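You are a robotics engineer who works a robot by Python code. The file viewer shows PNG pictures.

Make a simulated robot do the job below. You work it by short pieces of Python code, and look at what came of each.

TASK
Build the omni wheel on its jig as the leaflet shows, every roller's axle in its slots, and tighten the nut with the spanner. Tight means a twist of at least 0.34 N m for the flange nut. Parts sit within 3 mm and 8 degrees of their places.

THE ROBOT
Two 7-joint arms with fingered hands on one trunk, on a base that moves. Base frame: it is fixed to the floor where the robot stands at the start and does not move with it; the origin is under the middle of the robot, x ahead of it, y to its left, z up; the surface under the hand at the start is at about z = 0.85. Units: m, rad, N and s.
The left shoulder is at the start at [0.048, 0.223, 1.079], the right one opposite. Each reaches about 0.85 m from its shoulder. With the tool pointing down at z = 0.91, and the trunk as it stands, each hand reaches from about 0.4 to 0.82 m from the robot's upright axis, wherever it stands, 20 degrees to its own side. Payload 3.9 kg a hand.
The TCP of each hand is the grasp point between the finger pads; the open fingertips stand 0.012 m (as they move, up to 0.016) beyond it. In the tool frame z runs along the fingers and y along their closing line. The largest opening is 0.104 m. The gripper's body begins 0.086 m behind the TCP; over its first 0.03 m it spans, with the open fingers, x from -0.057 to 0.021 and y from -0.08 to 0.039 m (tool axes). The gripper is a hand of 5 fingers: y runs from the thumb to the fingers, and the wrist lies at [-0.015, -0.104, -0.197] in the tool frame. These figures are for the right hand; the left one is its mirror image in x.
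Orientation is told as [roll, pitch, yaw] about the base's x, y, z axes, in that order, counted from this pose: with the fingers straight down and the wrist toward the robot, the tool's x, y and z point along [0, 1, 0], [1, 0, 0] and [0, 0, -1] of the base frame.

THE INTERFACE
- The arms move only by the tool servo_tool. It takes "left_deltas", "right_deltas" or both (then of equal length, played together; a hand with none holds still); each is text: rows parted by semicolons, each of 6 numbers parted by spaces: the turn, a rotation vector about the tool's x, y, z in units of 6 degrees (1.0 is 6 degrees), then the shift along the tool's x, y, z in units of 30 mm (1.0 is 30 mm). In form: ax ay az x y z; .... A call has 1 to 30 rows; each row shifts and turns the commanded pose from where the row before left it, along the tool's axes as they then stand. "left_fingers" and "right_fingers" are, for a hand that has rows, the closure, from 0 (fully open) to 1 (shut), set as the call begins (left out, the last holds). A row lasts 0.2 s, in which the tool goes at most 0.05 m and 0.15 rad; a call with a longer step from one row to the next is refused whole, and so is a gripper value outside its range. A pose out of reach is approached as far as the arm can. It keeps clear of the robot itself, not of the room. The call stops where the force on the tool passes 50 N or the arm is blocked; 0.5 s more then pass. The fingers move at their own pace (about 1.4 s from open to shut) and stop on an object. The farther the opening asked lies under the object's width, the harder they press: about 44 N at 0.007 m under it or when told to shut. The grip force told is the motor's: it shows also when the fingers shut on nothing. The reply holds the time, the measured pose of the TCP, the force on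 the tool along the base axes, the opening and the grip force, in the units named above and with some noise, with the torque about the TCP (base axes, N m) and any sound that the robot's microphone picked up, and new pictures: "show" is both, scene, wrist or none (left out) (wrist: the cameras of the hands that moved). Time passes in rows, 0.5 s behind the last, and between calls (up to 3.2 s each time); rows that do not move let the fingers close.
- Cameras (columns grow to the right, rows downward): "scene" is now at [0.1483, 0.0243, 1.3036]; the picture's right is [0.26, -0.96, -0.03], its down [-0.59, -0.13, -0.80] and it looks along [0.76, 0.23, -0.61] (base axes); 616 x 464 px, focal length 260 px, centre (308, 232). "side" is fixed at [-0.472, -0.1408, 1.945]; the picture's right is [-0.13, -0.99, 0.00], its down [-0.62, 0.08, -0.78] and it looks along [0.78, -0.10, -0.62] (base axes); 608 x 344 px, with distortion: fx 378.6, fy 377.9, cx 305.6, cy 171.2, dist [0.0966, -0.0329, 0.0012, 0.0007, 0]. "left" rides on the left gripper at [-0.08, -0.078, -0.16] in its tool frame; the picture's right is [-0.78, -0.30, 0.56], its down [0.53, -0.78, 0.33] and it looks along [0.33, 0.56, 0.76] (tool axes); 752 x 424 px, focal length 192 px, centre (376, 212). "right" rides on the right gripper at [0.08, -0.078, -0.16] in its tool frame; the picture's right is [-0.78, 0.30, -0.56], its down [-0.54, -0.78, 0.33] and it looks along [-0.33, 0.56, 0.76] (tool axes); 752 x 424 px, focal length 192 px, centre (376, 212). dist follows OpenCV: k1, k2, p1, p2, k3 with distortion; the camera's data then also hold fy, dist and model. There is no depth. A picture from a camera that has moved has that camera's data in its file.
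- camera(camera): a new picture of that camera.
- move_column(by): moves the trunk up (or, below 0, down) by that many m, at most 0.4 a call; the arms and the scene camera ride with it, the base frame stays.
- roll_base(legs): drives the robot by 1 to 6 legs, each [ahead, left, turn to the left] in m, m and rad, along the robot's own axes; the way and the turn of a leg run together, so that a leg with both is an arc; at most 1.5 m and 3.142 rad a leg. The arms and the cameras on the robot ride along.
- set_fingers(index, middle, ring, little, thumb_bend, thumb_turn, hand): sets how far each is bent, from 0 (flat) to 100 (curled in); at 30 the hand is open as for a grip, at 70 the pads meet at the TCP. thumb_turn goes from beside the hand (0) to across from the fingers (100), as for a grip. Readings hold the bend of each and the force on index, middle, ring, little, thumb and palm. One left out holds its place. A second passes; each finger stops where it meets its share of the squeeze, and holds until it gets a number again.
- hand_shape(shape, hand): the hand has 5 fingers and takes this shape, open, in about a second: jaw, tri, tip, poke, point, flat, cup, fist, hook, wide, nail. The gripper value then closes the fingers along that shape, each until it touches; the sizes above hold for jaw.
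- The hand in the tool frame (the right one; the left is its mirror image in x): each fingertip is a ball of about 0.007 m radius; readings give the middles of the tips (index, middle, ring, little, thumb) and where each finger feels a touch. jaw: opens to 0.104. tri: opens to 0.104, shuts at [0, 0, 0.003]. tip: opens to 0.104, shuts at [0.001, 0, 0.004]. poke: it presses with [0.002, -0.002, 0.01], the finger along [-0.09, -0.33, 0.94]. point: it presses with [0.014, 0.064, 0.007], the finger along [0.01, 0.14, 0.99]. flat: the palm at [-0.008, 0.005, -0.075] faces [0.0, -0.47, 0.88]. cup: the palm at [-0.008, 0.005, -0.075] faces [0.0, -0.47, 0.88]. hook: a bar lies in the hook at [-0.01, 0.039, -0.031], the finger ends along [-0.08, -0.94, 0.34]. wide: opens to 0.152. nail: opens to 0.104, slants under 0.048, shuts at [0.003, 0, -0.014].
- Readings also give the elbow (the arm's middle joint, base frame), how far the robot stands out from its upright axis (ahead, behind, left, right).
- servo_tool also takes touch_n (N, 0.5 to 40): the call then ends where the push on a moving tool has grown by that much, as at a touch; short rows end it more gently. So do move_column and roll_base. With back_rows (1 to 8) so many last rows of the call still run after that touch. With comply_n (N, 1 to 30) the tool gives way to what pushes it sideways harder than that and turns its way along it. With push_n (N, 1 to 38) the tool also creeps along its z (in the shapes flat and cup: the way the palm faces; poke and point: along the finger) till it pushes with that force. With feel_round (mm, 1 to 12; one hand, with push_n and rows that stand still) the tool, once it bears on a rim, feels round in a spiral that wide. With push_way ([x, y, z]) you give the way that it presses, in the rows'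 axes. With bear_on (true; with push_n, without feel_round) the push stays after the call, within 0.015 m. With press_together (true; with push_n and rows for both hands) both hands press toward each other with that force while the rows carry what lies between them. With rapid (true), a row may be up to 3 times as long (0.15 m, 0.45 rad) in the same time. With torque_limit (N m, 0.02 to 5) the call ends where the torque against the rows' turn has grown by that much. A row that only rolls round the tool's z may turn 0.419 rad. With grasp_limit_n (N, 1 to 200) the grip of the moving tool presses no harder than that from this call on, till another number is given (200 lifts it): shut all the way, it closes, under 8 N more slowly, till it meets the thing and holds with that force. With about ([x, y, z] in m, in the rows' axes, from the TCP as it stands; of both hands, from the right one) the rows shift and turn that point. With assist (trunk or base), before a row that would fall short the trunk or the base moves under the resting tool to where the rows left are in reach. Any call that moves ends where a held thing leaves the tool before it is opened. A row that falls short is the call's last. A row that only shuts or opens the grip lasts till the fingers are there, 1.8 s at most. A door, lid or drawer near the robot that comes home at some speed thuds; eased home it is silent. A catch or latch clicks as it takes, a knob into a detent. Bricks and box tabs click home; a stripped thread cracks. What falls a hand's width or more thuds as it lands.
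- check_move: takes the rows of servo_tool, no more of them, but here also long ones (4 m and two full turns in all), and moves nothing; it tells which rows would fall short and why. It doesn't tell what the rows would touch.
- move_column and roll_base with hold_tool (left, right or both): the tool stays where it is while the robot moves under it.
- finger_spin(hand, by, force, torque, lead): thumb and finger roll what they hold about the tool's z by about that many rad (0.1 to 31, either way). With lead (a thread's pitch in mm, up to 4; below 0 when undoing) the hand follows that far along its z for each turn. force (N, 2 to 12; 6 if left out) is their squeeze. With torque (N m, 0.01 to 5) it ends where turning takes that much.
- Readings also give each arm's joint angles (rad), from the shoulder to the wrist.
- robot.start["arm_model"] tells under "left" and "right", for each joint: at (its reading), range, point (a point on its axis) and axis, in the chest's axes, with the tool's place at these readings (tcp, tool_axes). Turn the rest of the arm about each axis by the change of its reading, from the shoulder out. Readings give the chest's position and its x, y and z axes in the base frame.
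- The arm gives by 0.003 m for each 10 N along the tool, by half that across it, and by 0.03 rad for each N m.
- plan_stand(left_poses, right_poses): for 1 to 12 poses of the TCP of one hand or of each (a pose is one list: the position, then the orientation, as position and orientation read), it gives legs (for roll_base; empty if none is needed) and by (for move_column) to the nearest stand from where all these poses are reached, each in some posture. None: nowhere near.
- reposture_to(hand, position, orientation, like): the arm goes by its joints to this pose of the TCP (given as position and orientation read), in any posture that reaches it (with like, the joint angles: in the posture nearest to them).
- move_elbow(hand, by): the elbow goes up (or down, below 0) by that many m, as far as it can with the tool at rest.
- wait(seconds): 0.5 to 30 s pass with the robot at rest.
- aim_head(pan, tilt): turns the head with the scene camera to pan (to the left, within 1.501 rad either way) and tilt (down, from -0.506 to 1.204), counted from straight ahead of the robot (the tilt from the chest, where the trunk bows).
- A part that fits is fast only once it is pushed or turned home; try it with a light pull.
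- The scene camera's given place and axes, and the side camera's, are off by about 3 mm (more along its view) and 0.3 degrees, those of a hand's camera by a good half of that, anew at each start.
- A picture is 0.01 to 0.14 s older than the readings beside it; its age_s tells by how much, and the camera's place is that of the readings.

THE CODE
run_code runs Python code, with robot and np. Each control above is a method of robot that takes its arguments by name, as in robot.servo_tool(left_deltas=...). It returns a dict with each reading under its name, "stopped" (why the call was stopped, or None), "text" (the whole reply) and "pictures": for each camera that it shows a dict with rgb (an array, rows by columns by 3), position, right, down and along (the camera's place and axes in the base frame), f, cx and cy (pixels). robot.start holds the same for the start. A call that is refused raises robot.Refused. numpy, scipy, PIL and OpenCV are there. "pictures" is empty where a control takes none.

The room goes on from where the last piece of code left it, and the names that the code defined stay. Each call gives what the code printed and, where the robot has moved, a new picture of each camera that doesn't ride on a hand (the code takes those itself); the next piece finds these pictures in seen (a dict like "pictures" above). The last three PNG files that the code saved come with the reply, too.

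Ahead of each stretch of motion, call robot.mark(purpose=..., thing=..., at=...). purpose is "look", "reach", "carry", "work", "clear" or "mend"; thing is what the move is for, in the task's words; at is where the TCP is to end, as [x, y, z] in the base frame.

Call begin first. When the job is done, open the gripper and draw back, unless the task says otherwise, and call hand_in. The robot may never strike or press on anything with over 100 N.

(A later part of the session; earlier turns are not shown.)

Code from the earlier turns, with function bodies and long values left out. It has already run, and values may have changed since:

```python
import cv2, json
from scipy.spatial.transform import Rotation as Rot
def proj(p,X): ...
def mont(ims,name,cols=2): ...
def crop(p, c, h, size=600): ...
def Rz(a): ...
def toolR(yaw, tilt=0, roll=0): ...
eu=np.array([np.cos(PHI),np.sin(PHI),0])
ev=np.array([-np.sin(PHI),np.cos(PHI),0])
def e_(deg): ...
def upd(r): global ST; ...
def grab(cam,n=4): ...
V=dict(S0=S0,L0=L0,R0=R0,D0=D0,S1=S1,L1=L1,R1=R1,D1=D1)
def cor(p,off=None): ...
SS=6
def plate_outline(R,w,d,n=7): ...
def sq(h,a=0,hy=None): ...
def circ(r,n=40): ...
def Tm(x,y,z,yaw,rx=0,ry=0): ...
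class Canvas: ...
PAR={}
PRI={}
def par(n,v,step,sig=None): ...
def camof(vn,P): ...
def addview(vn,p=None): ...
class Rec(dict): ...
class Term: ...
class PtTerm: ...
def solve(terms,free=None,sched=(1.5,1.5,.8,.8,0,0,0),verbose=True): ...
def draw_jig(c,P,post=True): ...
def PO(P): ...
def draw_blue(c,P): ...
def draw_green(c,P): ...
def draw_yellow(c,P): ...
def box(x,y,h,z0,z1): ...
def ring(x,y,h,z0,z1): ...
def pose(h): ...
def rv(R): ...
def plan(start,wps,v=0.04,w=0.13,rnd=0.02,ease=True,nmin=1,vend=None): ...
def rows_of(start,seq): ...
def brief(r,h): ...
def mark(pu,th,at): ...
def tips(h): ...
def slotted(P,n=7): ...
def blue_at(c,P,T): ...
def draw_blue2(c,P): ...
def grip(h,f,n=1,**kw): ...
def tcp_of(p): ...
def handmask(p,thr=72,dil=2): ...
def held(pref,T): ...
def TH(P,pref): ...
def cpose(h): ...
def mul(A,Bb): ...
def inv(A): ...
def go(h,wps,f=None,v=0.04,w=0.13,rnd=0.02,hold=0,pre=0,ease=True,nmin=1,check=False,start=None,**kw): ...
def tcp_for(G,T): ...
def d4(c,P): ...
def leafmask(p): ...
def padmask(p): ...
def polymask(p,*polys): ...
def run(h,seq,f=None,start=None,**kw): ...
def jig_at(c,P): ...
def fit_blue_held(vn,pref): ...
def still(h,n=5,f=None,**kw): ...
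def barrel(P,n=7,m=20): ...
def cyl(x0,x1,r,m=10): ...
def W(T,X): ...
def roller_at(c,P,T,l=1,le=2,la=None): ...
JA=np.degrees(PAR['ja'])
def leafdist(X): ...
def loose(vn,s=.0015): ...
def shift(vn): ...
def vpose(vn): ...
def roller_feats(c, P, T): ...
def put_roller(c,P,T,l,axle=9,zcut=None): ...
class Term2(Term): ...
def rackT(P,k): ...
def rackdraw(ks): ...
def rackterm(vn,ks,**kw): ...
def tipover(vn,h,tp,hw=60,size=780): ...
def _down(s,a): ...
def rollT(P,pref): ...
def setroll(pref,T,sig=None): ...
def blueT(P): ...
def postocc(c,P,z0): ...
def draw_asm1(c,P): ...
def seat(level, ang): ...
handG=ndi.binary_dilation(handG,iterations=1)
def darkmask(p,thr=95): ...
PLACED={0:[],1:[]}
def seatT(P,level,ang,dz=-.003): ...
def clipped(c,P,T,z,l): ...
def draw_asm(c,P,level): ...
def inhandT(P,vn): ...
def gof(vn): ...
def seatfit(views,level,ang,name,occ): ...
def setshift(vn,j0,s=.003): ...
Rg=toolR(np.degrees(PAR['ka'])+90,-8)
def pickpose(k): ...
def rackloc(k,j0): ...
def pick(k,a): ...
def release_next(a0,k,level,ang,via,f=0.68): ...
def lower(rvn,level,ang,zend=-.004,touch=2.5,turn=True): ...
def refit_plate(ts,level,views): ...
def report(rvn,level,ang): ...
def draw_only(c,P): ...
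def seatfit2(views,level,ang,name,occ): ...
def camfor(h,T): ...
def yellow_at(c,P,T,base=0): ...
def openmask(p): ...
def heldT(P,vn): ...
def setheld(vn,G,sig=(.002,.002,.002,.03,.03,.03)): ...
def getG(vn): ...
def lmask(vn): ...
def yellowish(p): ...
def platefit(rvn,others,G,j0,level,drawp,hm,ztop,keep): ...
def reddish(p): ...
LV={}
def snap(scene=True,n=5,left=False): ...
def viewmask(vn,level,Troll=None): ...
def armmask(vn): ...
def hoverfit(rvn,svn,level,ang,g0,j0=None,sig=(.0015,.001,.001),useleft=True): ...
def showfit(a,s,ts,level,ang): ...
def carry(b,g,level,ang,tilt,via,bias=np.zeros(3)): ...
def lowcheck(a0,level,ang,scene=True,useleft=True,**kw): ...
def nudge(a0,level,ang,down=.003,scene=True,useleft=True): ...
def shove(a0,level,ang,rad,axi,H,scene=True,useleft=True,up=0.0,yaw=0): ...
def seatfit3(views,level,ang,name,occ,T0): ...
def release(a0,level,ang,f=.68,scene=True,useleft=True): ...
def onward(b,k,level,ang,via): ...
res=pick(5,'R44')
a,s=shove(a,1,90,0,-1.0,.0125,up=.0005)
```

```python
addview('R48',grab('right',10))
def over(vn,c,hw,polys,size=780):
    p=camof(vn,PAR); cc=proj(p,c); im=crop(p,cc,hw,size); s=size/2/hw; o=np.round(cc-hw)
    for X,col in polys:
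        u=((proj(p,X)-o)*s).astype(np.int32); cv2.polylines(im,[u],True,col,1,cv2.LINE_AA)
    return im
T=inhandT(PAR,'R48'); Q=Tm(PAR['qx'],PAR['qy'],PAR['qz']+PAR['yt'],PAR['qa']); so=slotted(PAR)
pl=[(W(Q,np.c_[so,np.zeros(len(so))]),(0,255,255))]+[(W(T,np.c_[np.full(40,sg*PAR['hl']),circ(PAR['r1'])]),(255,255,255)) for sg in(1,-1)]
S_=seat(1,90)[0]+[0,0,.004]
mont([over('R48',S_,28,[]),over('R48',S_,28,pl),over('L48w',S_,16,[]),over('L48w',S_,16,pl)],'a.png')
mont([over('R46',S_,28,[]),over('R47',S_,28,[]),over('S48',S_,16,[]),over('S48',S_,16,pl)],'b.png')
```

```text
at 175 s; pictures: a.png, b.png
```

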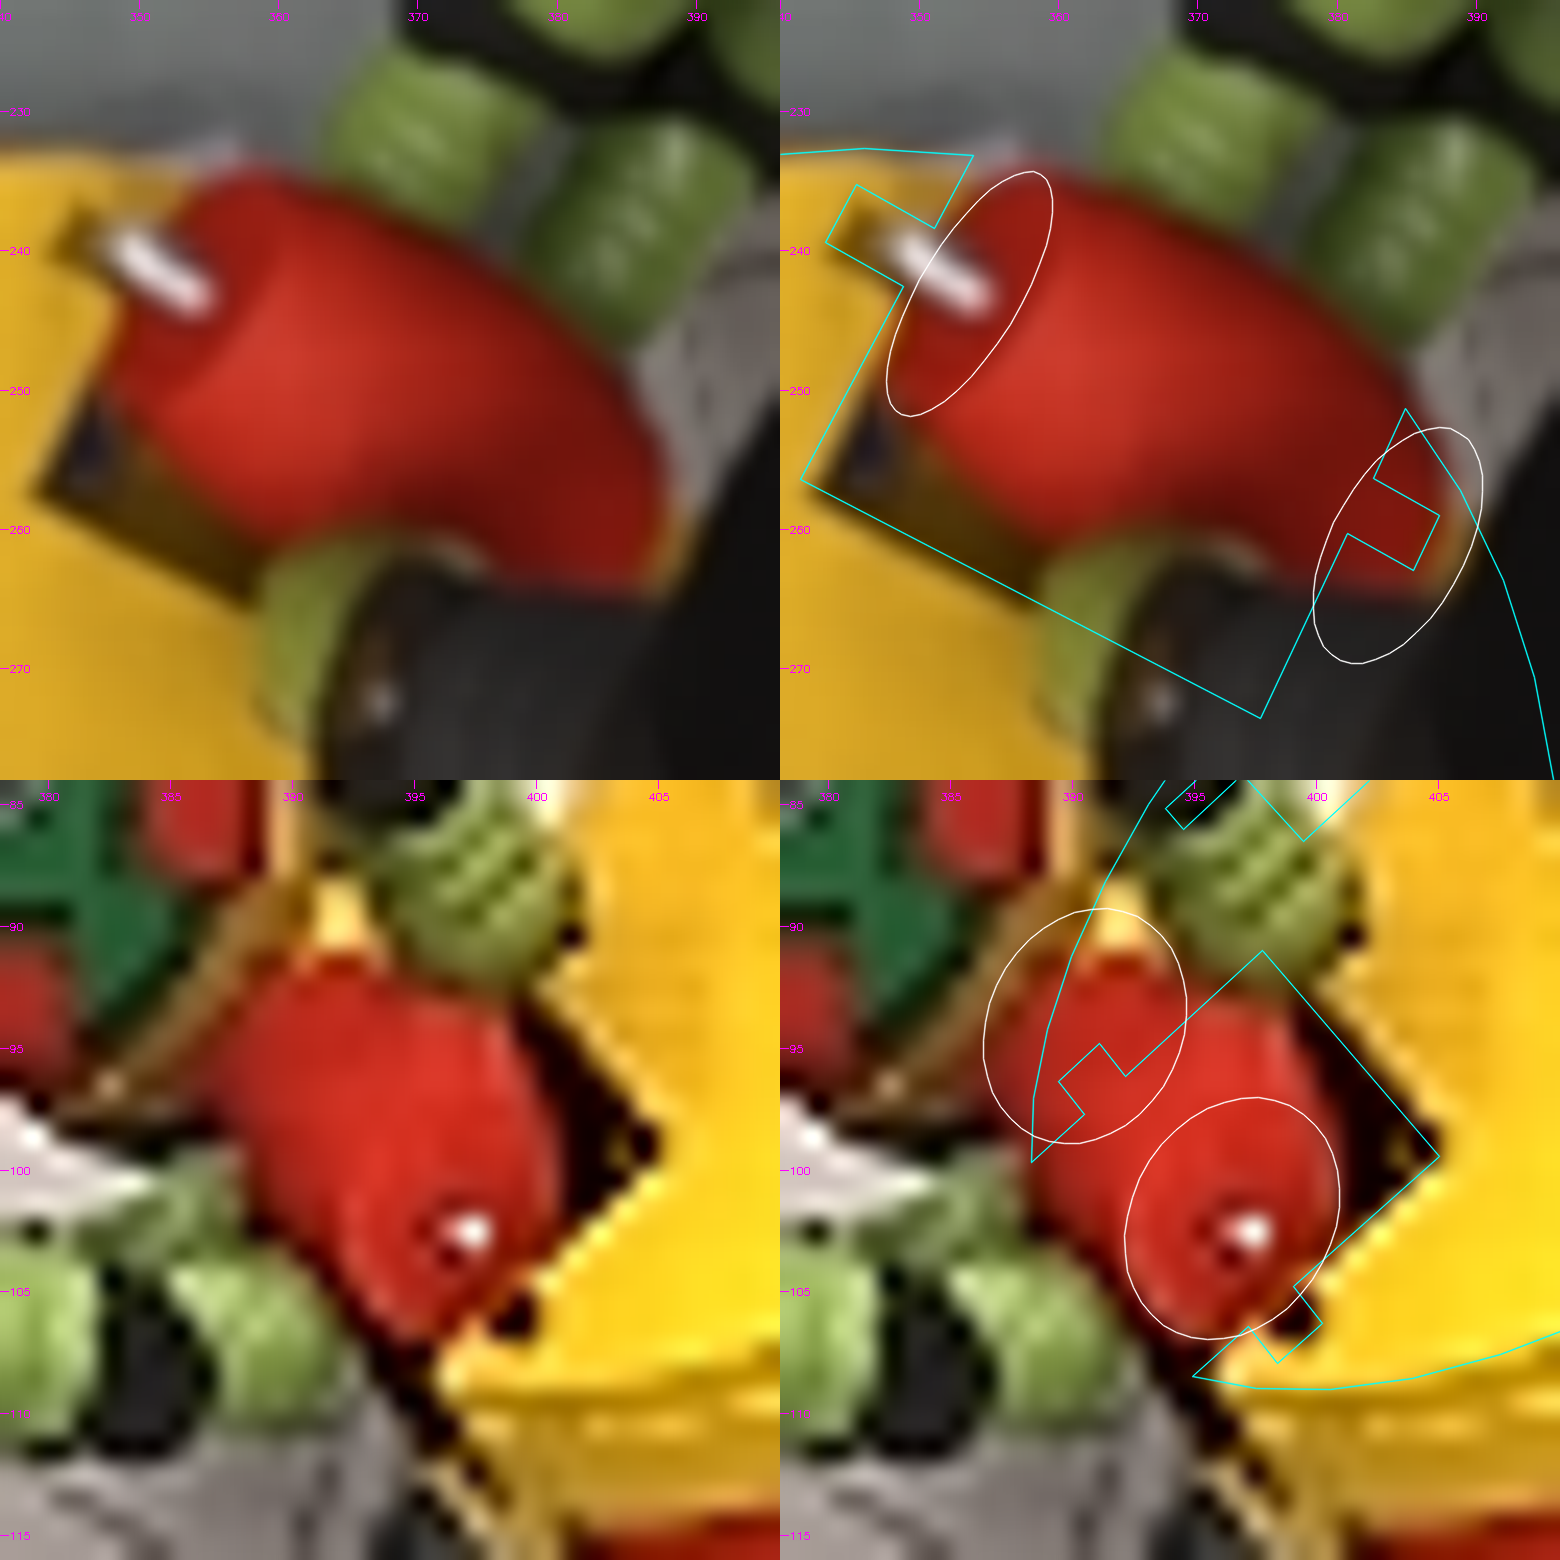

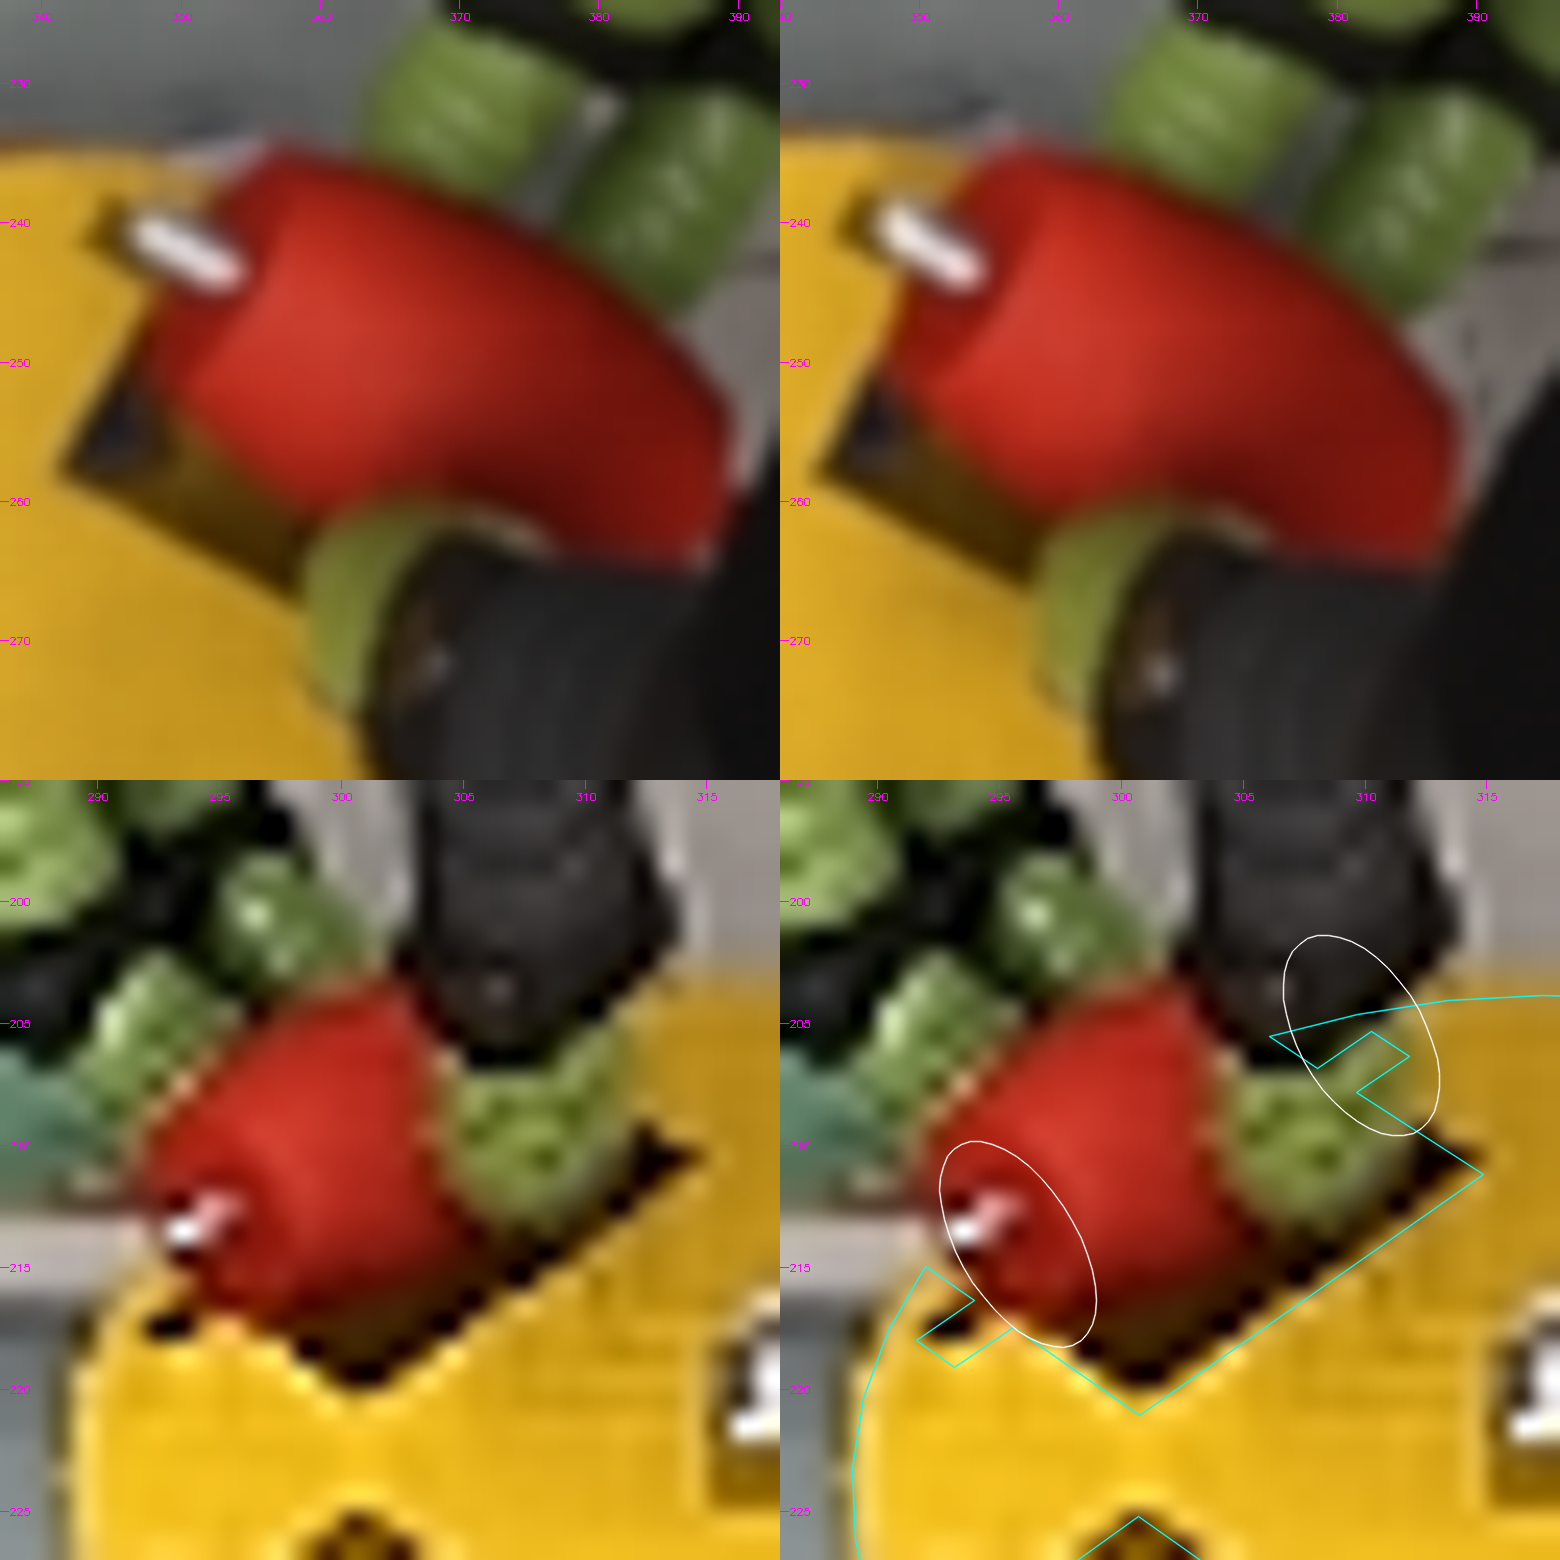

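```python
TB=np.array([(440,228),(412,235),(404,239.5),(398,245),(393.5,252),(390.3,259),(388,266),(387,275),(390,300),(440,300)])
handG0=handG.copy()
handG=handG0&~polymask(V['R48'],[(380,249),(391,249),(392,253),(389,263),(380,262)])
_put=put_roller
def put_roller(c,P,T,l,axle=9,zcut=None):
    _put(c,P,T,l,axle)
    if c.cam.get('cam')=='right': cv2.fillPoly(c.im,[np.round(((TB-c.win[:2])*SS-.5)*16).astype(np.int32)],8,8,4)
def hoverfit(rvn,svn,level,ang,g0,j0=None,sig=(.0015,.001,.001),useleft=True,asig=(.05,.05)):
    for n,v,s in zip('xyz',g0,sig): par(rvn+n,v,3e-4,s)
    par(rvn+'a',0,1.5e-2,asig[0]); par(rvn+'s',0,1.5e-2,asig[1]); setshift(rvn,j0,.003)
    ztop=seat(level,ang)[0][2]
    def d(c,P):
        draw_asm(c,P,level); T=inhandT(P,rvn); im0=c.im.copy(); put_roller(c,P,T,20)
        if T[0][2]-ztop<.014:
            c2=Canvas(c.cam,c.win); clipped(c2,P,T,ztop,1); m=(c2.im==0)&(im0==11)&(c.im>=20); c.im[m]=11
    pts=ring(.656,.146,.064,.877,ztop)+list(W(inhandT(PAR,rvn),barrel(PAR,3,6)))
    ts=[Term2(rvn,d,pts,occl=handG|viewmask(rvn,level,inhandT(PAR,rvn)),ign=(9,))]; vs=[rvn]
    ts[0].occl&=~polymask(V[rvn],[(380,249),(391,249),(392,253),(389,263),(380,262)])
    solve(ts,free=lambda n:n.startswith(rvn+'_j'),sched=(2,1.2),verbose=False)
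    for vn,sh in([(svn,np.zeros(3))] if svn else [])+([(LV[rvn],shift('Ly'))] if useleft else []):
        setshift(vn,sh,.004); t=Term2(vn,d,pts,occl=armmask(vn)|viewmask(vn,level,inhandT(PAR,rvn)),ign=(9,))
        solve([t],free=lambda n:n.startswith(vn+'_j'),sched=(2,1.5,1,.5),verbose=False); ts.append(t); vs.append(vn)
    PRI['qa']=(PAR['ja']-np.pi/4,.04)
    solve(ts,free=lambda n:any(n.startswith(v+'_j') for v in vs) or n[:-1]==rvn or n=='qa',sched=(1.2,.8,.4,0,0,0),verbose=lambda n:n[:-1]==rvn or n=='qa')
    T=inhandT(PAR,rvn); S_,a=seat(level,ang); dlt=T[0]-S_; ax=T[1][:,0]*np.sign(T[1][:,0]@e_(a+90))
    print('shift',(shift(rvn)*1e3).round(1),'offset mm radial %.1f axial %.1f height %.1f | yaw %.1f slope %.1f deg'%(dlt@e_(a)*1e3,dlt@e_(a+90)*1e3,dlt[2]*1e3,np.degrees(-np.arcsin(ax@e_(a))),np.degrees(np.arcsin(ax[2]))))
    return ts,T
def fitlen(rvn,svn,level,ang,g0,j0):
    ts,T=hoverfit(rvn,svn,level,ang,g0,j0); PRI['hl']=(.02,.002); solve(ts[:1],free=lambda n:n in('hl','r1') or n in(rvn+'x',),sched=(0,0,0))
h0,r1_=PAR['hl'],PAR['r1']
PLACED[1]=[]; fitlen('R40','S40',1,-90,gof('R40'),shift('R40')); PLACED[1]=[-90]; hA=PAR['hl']; PAR['hl'],PAR['r1']=h0,r1_
fitlen('R46','S46',1,90,gof('R46'),shift('R46')); hB=PAR['hl']; PAR['r1']=r1_; PAR['hl']=.0201
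ts,T=hoverfit('R48','S48',1,90,gof('R46'),shift('R48'),sig=(.001,.0005,.001),asig=(.05,.15))
Q=Tm(PAR['qx'],PAR['qy'],PAR['qz']+PAR['yt'],PAR['qa'])
pl=[(W(Q,np.c_[so,np.zeros(len(so))]),(0,255,255))]+[(W(T,np.c_[np.full(40,sg*PAR['hl']),circ(PAR['r1'])]),(255,255,255)) for sg in(1,-1)]
mont([over('R48',S_,28,pl),over('L48w',S_,16,pl)],'a.png')
```

```text
R40a -0.0002(20.2); R40s -0.0016(20.3); R40x -0.0006(0.4); R40y -0.0012(0.4); R40z 0.0075(0.7); qa -0.3648(4.4)
shift [-3.3 -2.3  1.6] offset mm radial -1.0 axial -4.9 height 19.8 | yaw 0.5 slope 0.1 deg
R40x -0.0002(0.4); hl 0.0200(0.5); r1 0.0097(0.5)
R46a -0.0146(24.5); R46s 0.0088(25.8); R46x -0.0013(0.5); R46y -0.0020(0.5); R46z 0.0093(0.7); qa -0.3619(1.9)
shift [-1.9  0.2 -1.1] offset mm radial 0.6 axial 2.8 height 19.1 | yaw 1.3 slope 1.0 deg
R46x -0.0011(0.5); hl 0.0201(0.5); r1 0.0096(0.5)
R48a -0.0183(25.6); R48s 0.1405(29.1); R48x -0.0008(0.5); R48y -0.0020(0.4); R48z 0.0095(0.7); qa -0.3483(1.8)
shift [-0.1  1.1 -0.6] offset mm radial -0.5 axial -0.5 height 5.6 | yaw -2.6 slope 7.7 deg
at 175 s; pictures: a.png
```

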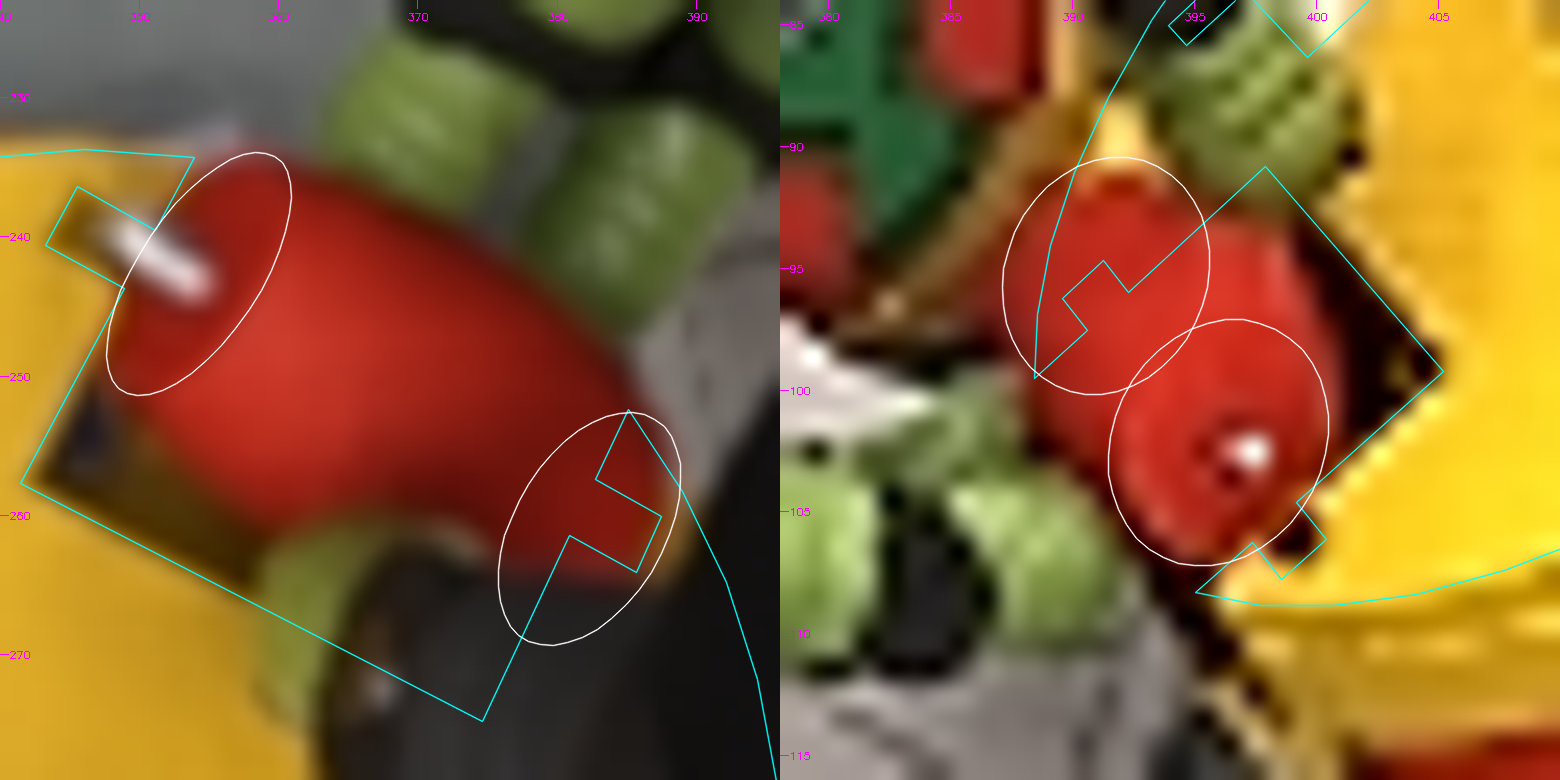

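```python
def adjust(a0,level,ang,rad,axi,H,lev=0,up=.0005,scene=True,useleft=True,yaw=0):
    S_,aa=seat(level,ang); st=vpose(a0); T=inhandT(PAR,a0)
    Q=Rz(np.radians(yaw))@Rot.from_rotvec(st[1][:,1]*np.radians(lev)).as_matrix()
    d=rad*1e-3*e_(aa)+axi*1e-3*e_(aa+90); p1=T[0]+Q@(st[0]-T[0])+d; R1=Q@st[1]
    n=int(np.ceil(H/.0015))
    run('right',[(st[0]+d+[0,0,up],st[1]),(p1+[0,0,up],R1),(p1+[0,0,up],R1)]+[(p1-[0,0,.0015*(i+1)],R1) for i in range(n)],start=st,touch_n=2.5)
    a,s=snap(); ts,T=hoverfit(a,s if scene else None,level,ang,gof(a0),shift(a0),sig=(.0007,.0005,.0007),useleft=useleft,asig=(.05,.15))
    showfit(a,s,ts,level,ang); return a,s
a,s=adjust('R48',1,90,.4,-1.0,.008,lev=-4.5,up=.0012)
```

```text
t 177.5 stop stopped in row 9 (right hand): the force on the tool changed by as much as was asked; the commanded pose now lies on the row's line, as far along as the tool got | p [0.6736 0.1938 0.9239] uv [ 0.6948 -0.0921] ori [-4.9 18.3 68.8] | F [-0.5, 1.1, -0.8] T [-0.04, 0.01, -0.05] w 0.0169 g 8.6 ff [6.2, 3.1, 0.1, 0.0, 9.5, 0.0]
   > right_touch: [[0.009, 0.0104, 0.0059], [-0.0084, 0.009, 0.0035], -, -, [0.0014, -0.0147, 0.0046]]
   > right joints allow a turn about the tool's z of: [1.745, -1.047]
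   > stopped in row 9 (right hand): the force on the tool changed by as much as was asked; the commanded pose now lies on the row's line, as far along as the tool got
   cam [0.6765 0.1951 0.9242] err mm [2.9 0.2 1.8] deg [-0.18 -0.19 -0.23] | cam-read [2.9 1.3 0.3] chest [0.1819, -0.0451, 1.083]
R49a -0.0146(26.9); R49s 0.0648(28.7); R49x -0.0006(0.5); R49y -0.0020(0.4); R49z 0.0096(0.5); qa -0.3519(1.8)
shift [-2.9 -0.6  0.1] offset mm radial -0.5 axial -1.3 height -1.6 | yaw -0.0 slope -1.0 deg
at 178 s; pictures: scene, side, a.png
```

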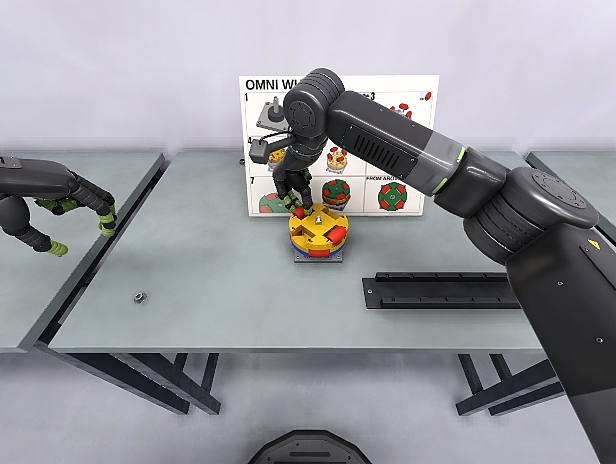

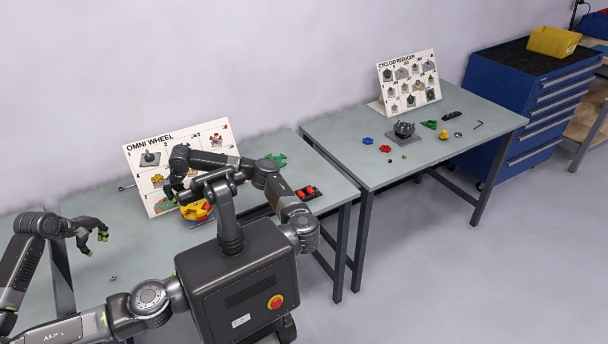

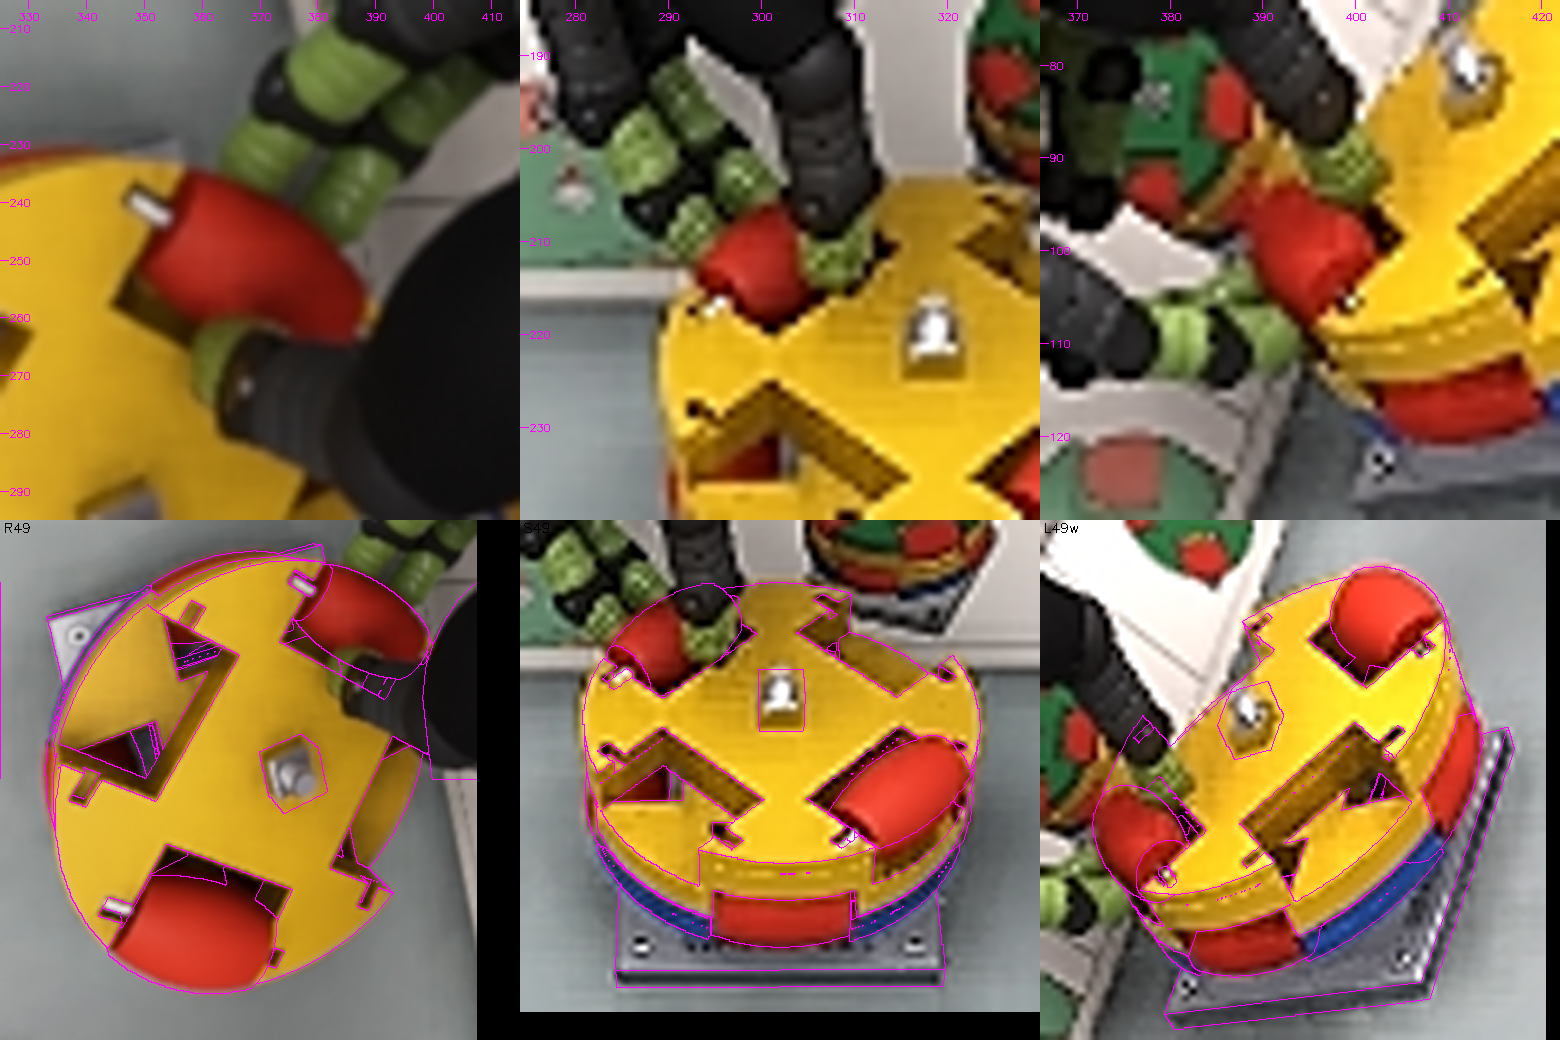

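```python
b,h=release(a,1,90)
if h<-.0012: a=onward(b,6,1,90,lambda st,pg:[(np.r_[st[0][:2]+.005*ev[:2],.982],toolR(JA+45,-16)),(np.r_[(.55*pg+.45*st[0])[:2],.98],toolR(JA+70,-10)),(pg+[0,0,.055],Rg)]); print(a)
```

```text
t 179.3 stop None | p [0.6737 0.1939 0.9238] uv [ 0.695 -0.092] ori [-4.9 18.1 68.9] | F [0.2, 0.3, 0.4] T [0.01, -0.01, -0.01] w 0.0347 g 0.1 ff [0.0, 0.0, 0.0, 0.1, 0.1, 0.0]
   > left_mean force: [0.0, 0.15, 0.09]
   > right_mean force: [-0.1, 0.05, 0.26]
   > right joints allow a turn about the tool's z of: [1.745, -1.047]
   tips [[0.0087, 0.0232, 0.004], [-0.0088, 0.0245, 0.0041], [0.0002, -0.0254, 0.0018]]
  end -24.4 radial 0.2 h -2.6
  end 23.6 radial -0.9 h -2.1
t 184.9 stop None | p [ 0.7112 -0.2666  0.9018] uv [ 0.545 -0.529] ori [  0.3   7.9 114.6] | F [-0.6, -0.3, 0.6] T [-0.03, 0.01, 0.03] w 0.0347 g 0.0 ff [0.1, 0.1, 0.1, 0.1, 0.0, 0.0]
   > right joints allow a turn about the tool's z of: [2.618, -2.094]
   cam [ 0.7131 -0.2654  0.9038] err mm [2.6 4.1 1.9] deg [0.03 0.2  0.04] | read err [0.6 3.7 0.4] cam-read [1.9 1.2 2. ] q [1.169, 1.363, -0.826, 1.642, 1.976, -1.663, -1.265]
R51 shift [-1.5 -5.3 -1.6] to go mm [  0.9  -1.8 -25.3] roller in tool [-0.2 -0.  33.5]
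R51
at 185 s; pictures: scene, side, a.png, b.png
```

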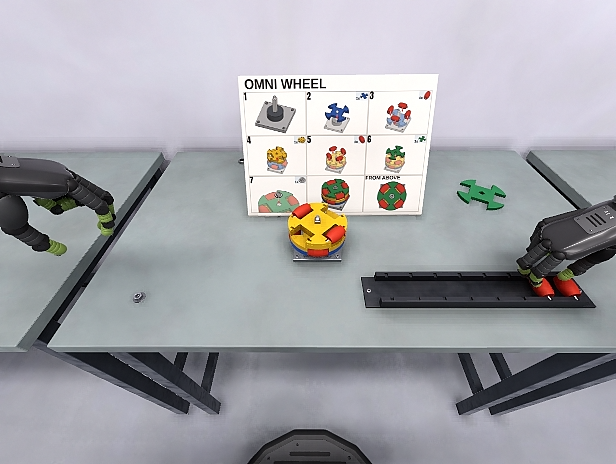

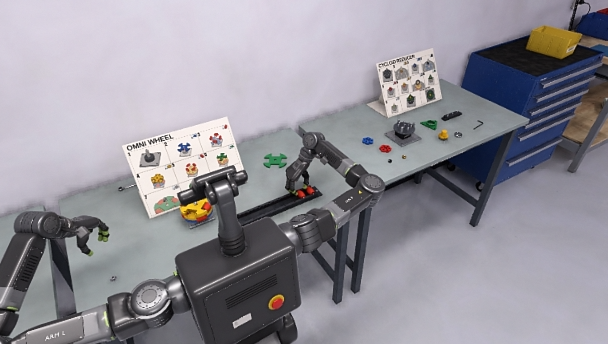

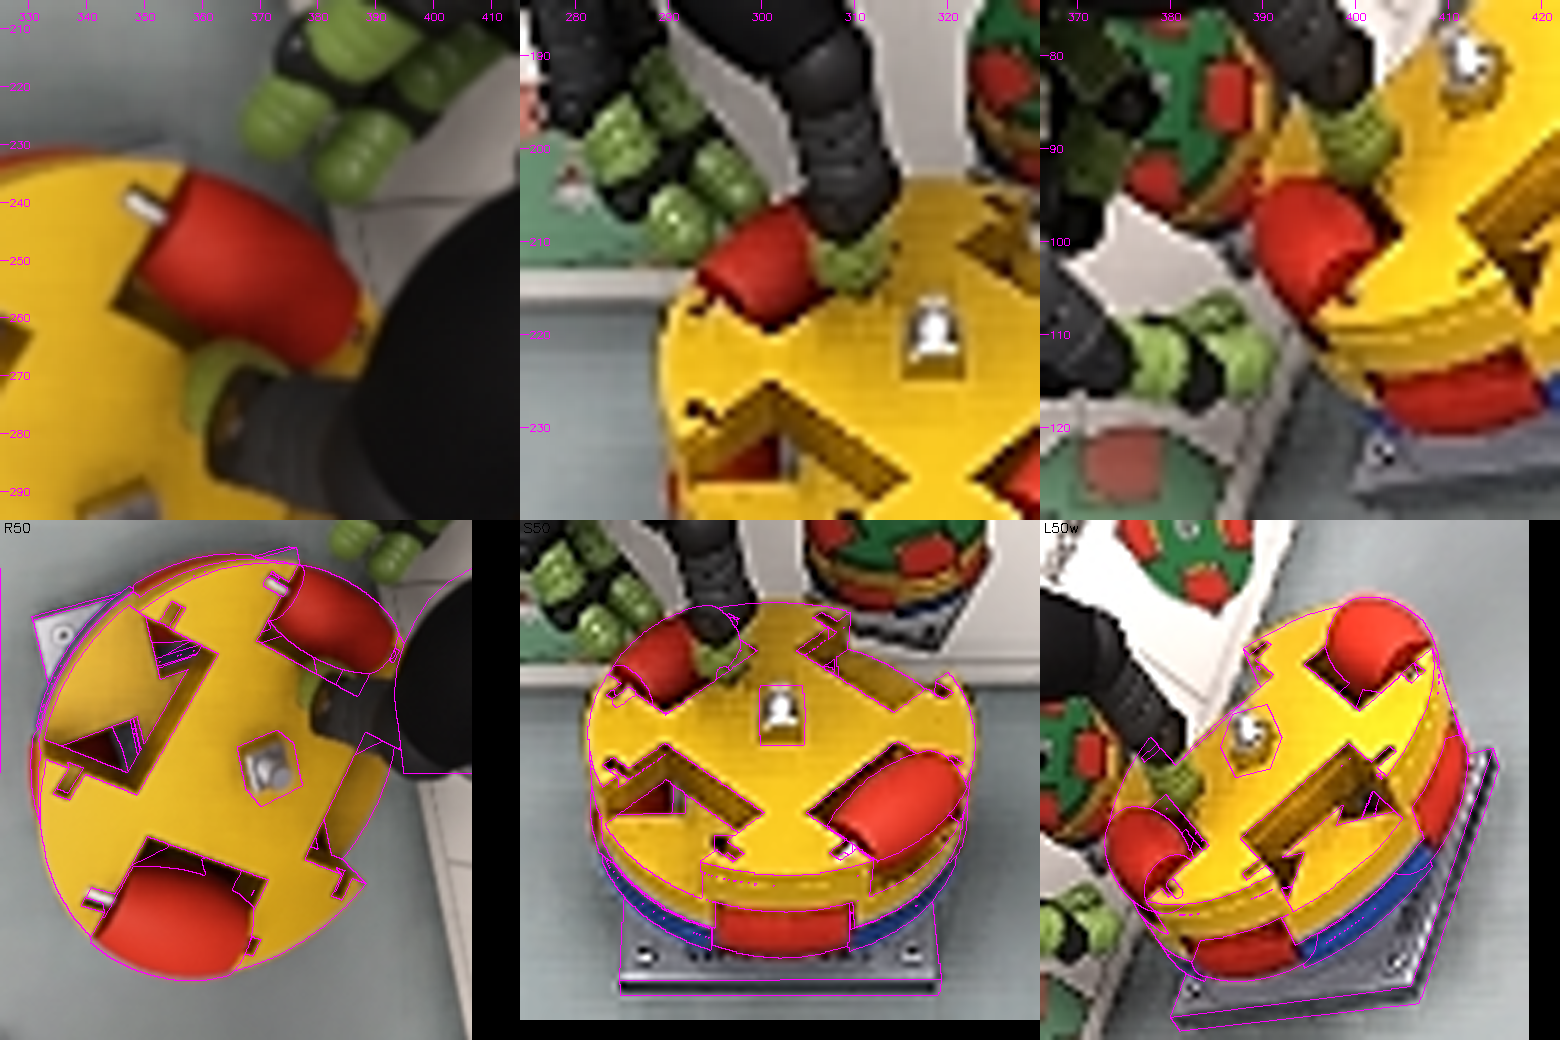

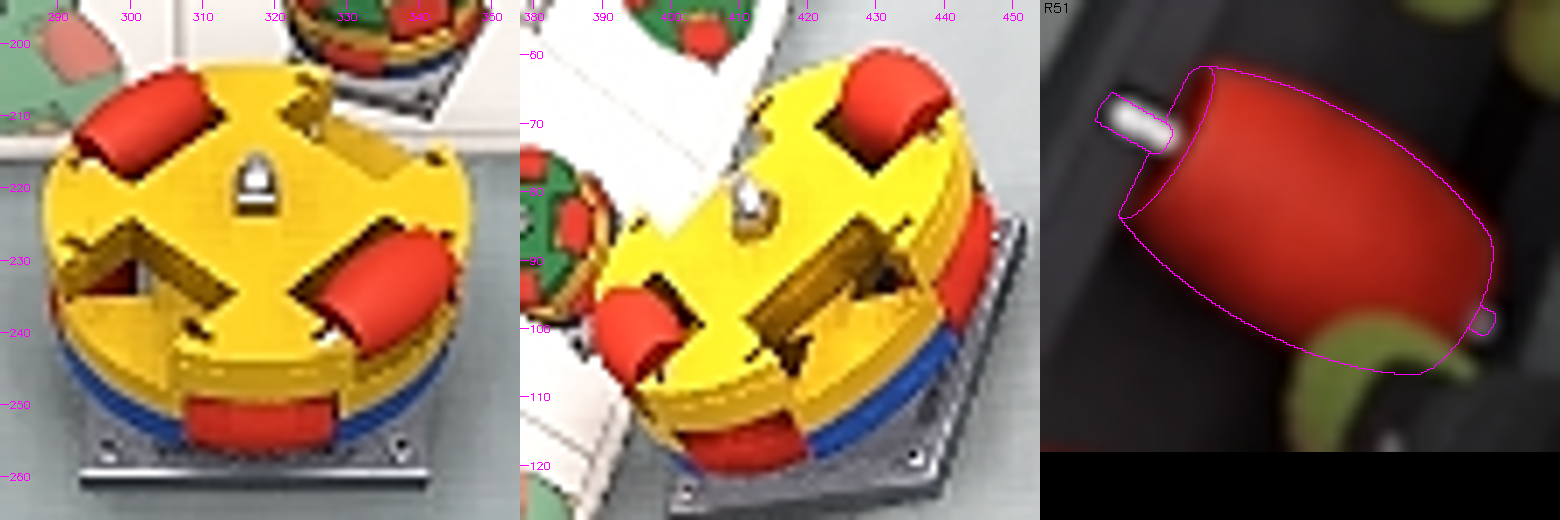

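```python
def carry(b,g,level,ang,tilt,via,bias=np.zeros(3)):
    S_,a=seat(level,ang); yaw=a+180 if tilt>0 else a
    Rt=toolR(yaw,tilt); hov=S_+[0,0,.019]-Rt@g+bias; st=vpose(b)
    wp=[(st[0]+[0,0,.045],st[1])]+via(hov,Rt,st)+[(hov,Rt)]
    c=go('right',wp+[(hov-[0,0,.022],Rt)],start=st,v=.035,w=.135,rnd=.02,check=True)
    if 'every row is in reach' not in c['text']: return None,None
    mark('carry','roller',S_-Rt@g)
    go('right',wp,start=st,v=.035,w=.135,rnd=.02,hold=1)
    return snap()
res=pick(6,'R51')
if res:
    b,g=res
    via7=lambda hov,Rt,st:[(np.r_[(0.7*hov+0.3*st[0])[:2],0.985]-.02*eu,toolR(JA-10,-10)),(np.r_[hov[:2],0.975]-.005*ev,Rt)]
    a,s=carry(b,g,1,0,-16,via7,bias=np.array([0,-.003,.002]))
    if a: ts,T=hoverfit(a,s,1,0,g,np.array([0,.002,-.002])); showfit(a,s,ts,1,0); print(a,s)
```

```text
t 186.5 stop None | p [ 0.7143 -0.2702  0.8757] uv [ 0.5464 -0.5336] ori [ -0.2   7.7 114.5] | F [0.7, 0.6, 0.0] T [0.02, 0.0, -0.05] w 0.0347 g 0.1 ff [0.0, 0.0, 0.0, 0.1, 0.1, 0.1]
   > right joints allow a turn about the tool's z of: [2.618, -2.094]
   cam [ 0.7171 -0.2697  0.8789] err mm [4.5 2.9 2. ] deg [ 0.22 -0.08  0.13] | read err [ 2.2 -1.8 -0.8] cam-read [2.8 0.5 3.2] q [1.176, 1.384, -0.915, 1.635, 1.981, -1.588, -1.323]
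t 188.0 stop None | p [ 0.7148 -0.2688  0.8758] uv [ 0.5474 -0.5325] ori [ -0.2   7.7 114.5] | F [-1.1, 0.5, 0.4] T [-0.01, 0.0, -0.02] w 0.0201 g 8.9 ff [4.0, 4.2, 0.0, 0.0, 6.8, 0.0]
   > left_mean force: [-0.05, -0.24, -0.22]
   > right_mean force: [-0.34, 0.82, 0.09]
   > right_touch: [[0.009, 0.0124, 0.005], [-0.0072, 0.0103, 0.0044], -, -, [-0.0004, -0.012, 0.0039]]
   > right joints allow a turn about the tool's z of: [2.618, -2.094]
   tips [[0.0094, 0.0165, 0.005], [-0.0082, 0.0152, 0.0041], [0.0006, -0.0184, 0.0029]]
R52 shift [-2.  -5.2 -2.1] roller in tool [2.5 0.5 6.7]
22 rows: every row is in reach
right fingertips at the last pose, as now bent (base frame): [[0.716, 0.13, 0.915], [0.71, 0.115, 0.915], [0.7, 0.1, 0.983], [0.698, 0.089, 0.989], [0.682, 0.133, 0.925]]
t 193.5 stop None | p [0.6979 0.1272 0.9478] uv [ 0.6905 -0.1628] ori [ -0.2  15.8 -19.9] | F [-0.1, 0.7, -0.2] T [-0.01, -0.01, 0.0] w 0.0191 g 8.8 ff [3.7, 3.9, 0.0, 0.1, 7.5, 0.0]
   > right_touch: [[0.0073, 0.0109, 0.0045], [-0.0077, 0.0104, 0.0048], -, -, [-0.001, -0.0129, 0.0045]]
   > right joints allow a turn about the tool's z of: [1.047, -3.142]
   cam [0.6954 0.1262 0.9476] err mm [-5.9  2.3  2.8] deg [-0.17 -0.15  0.19] | read err [-2.4 -1.4  2.9] cam-read [-2.5 -1.  -0.2] q [1.915, 0.291, -1.609, 1.424, 1.415, -1.74, 1.866]
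R53a -0.0146(27.4); R53s 0.0442(26.6); R53x 0.0021(0.5); R53y -0.0011(0.5); R53z 0.0072(0.8); qa -0.3545(1.9)
shift [ 3.5  1.  -0.9] offset mm radial -3.0 axial -0.8 height 22.5 | yaw 0.4 slope 2.6 deg
R53 S53
at 194 s; pictures: scene, side, a.png
```

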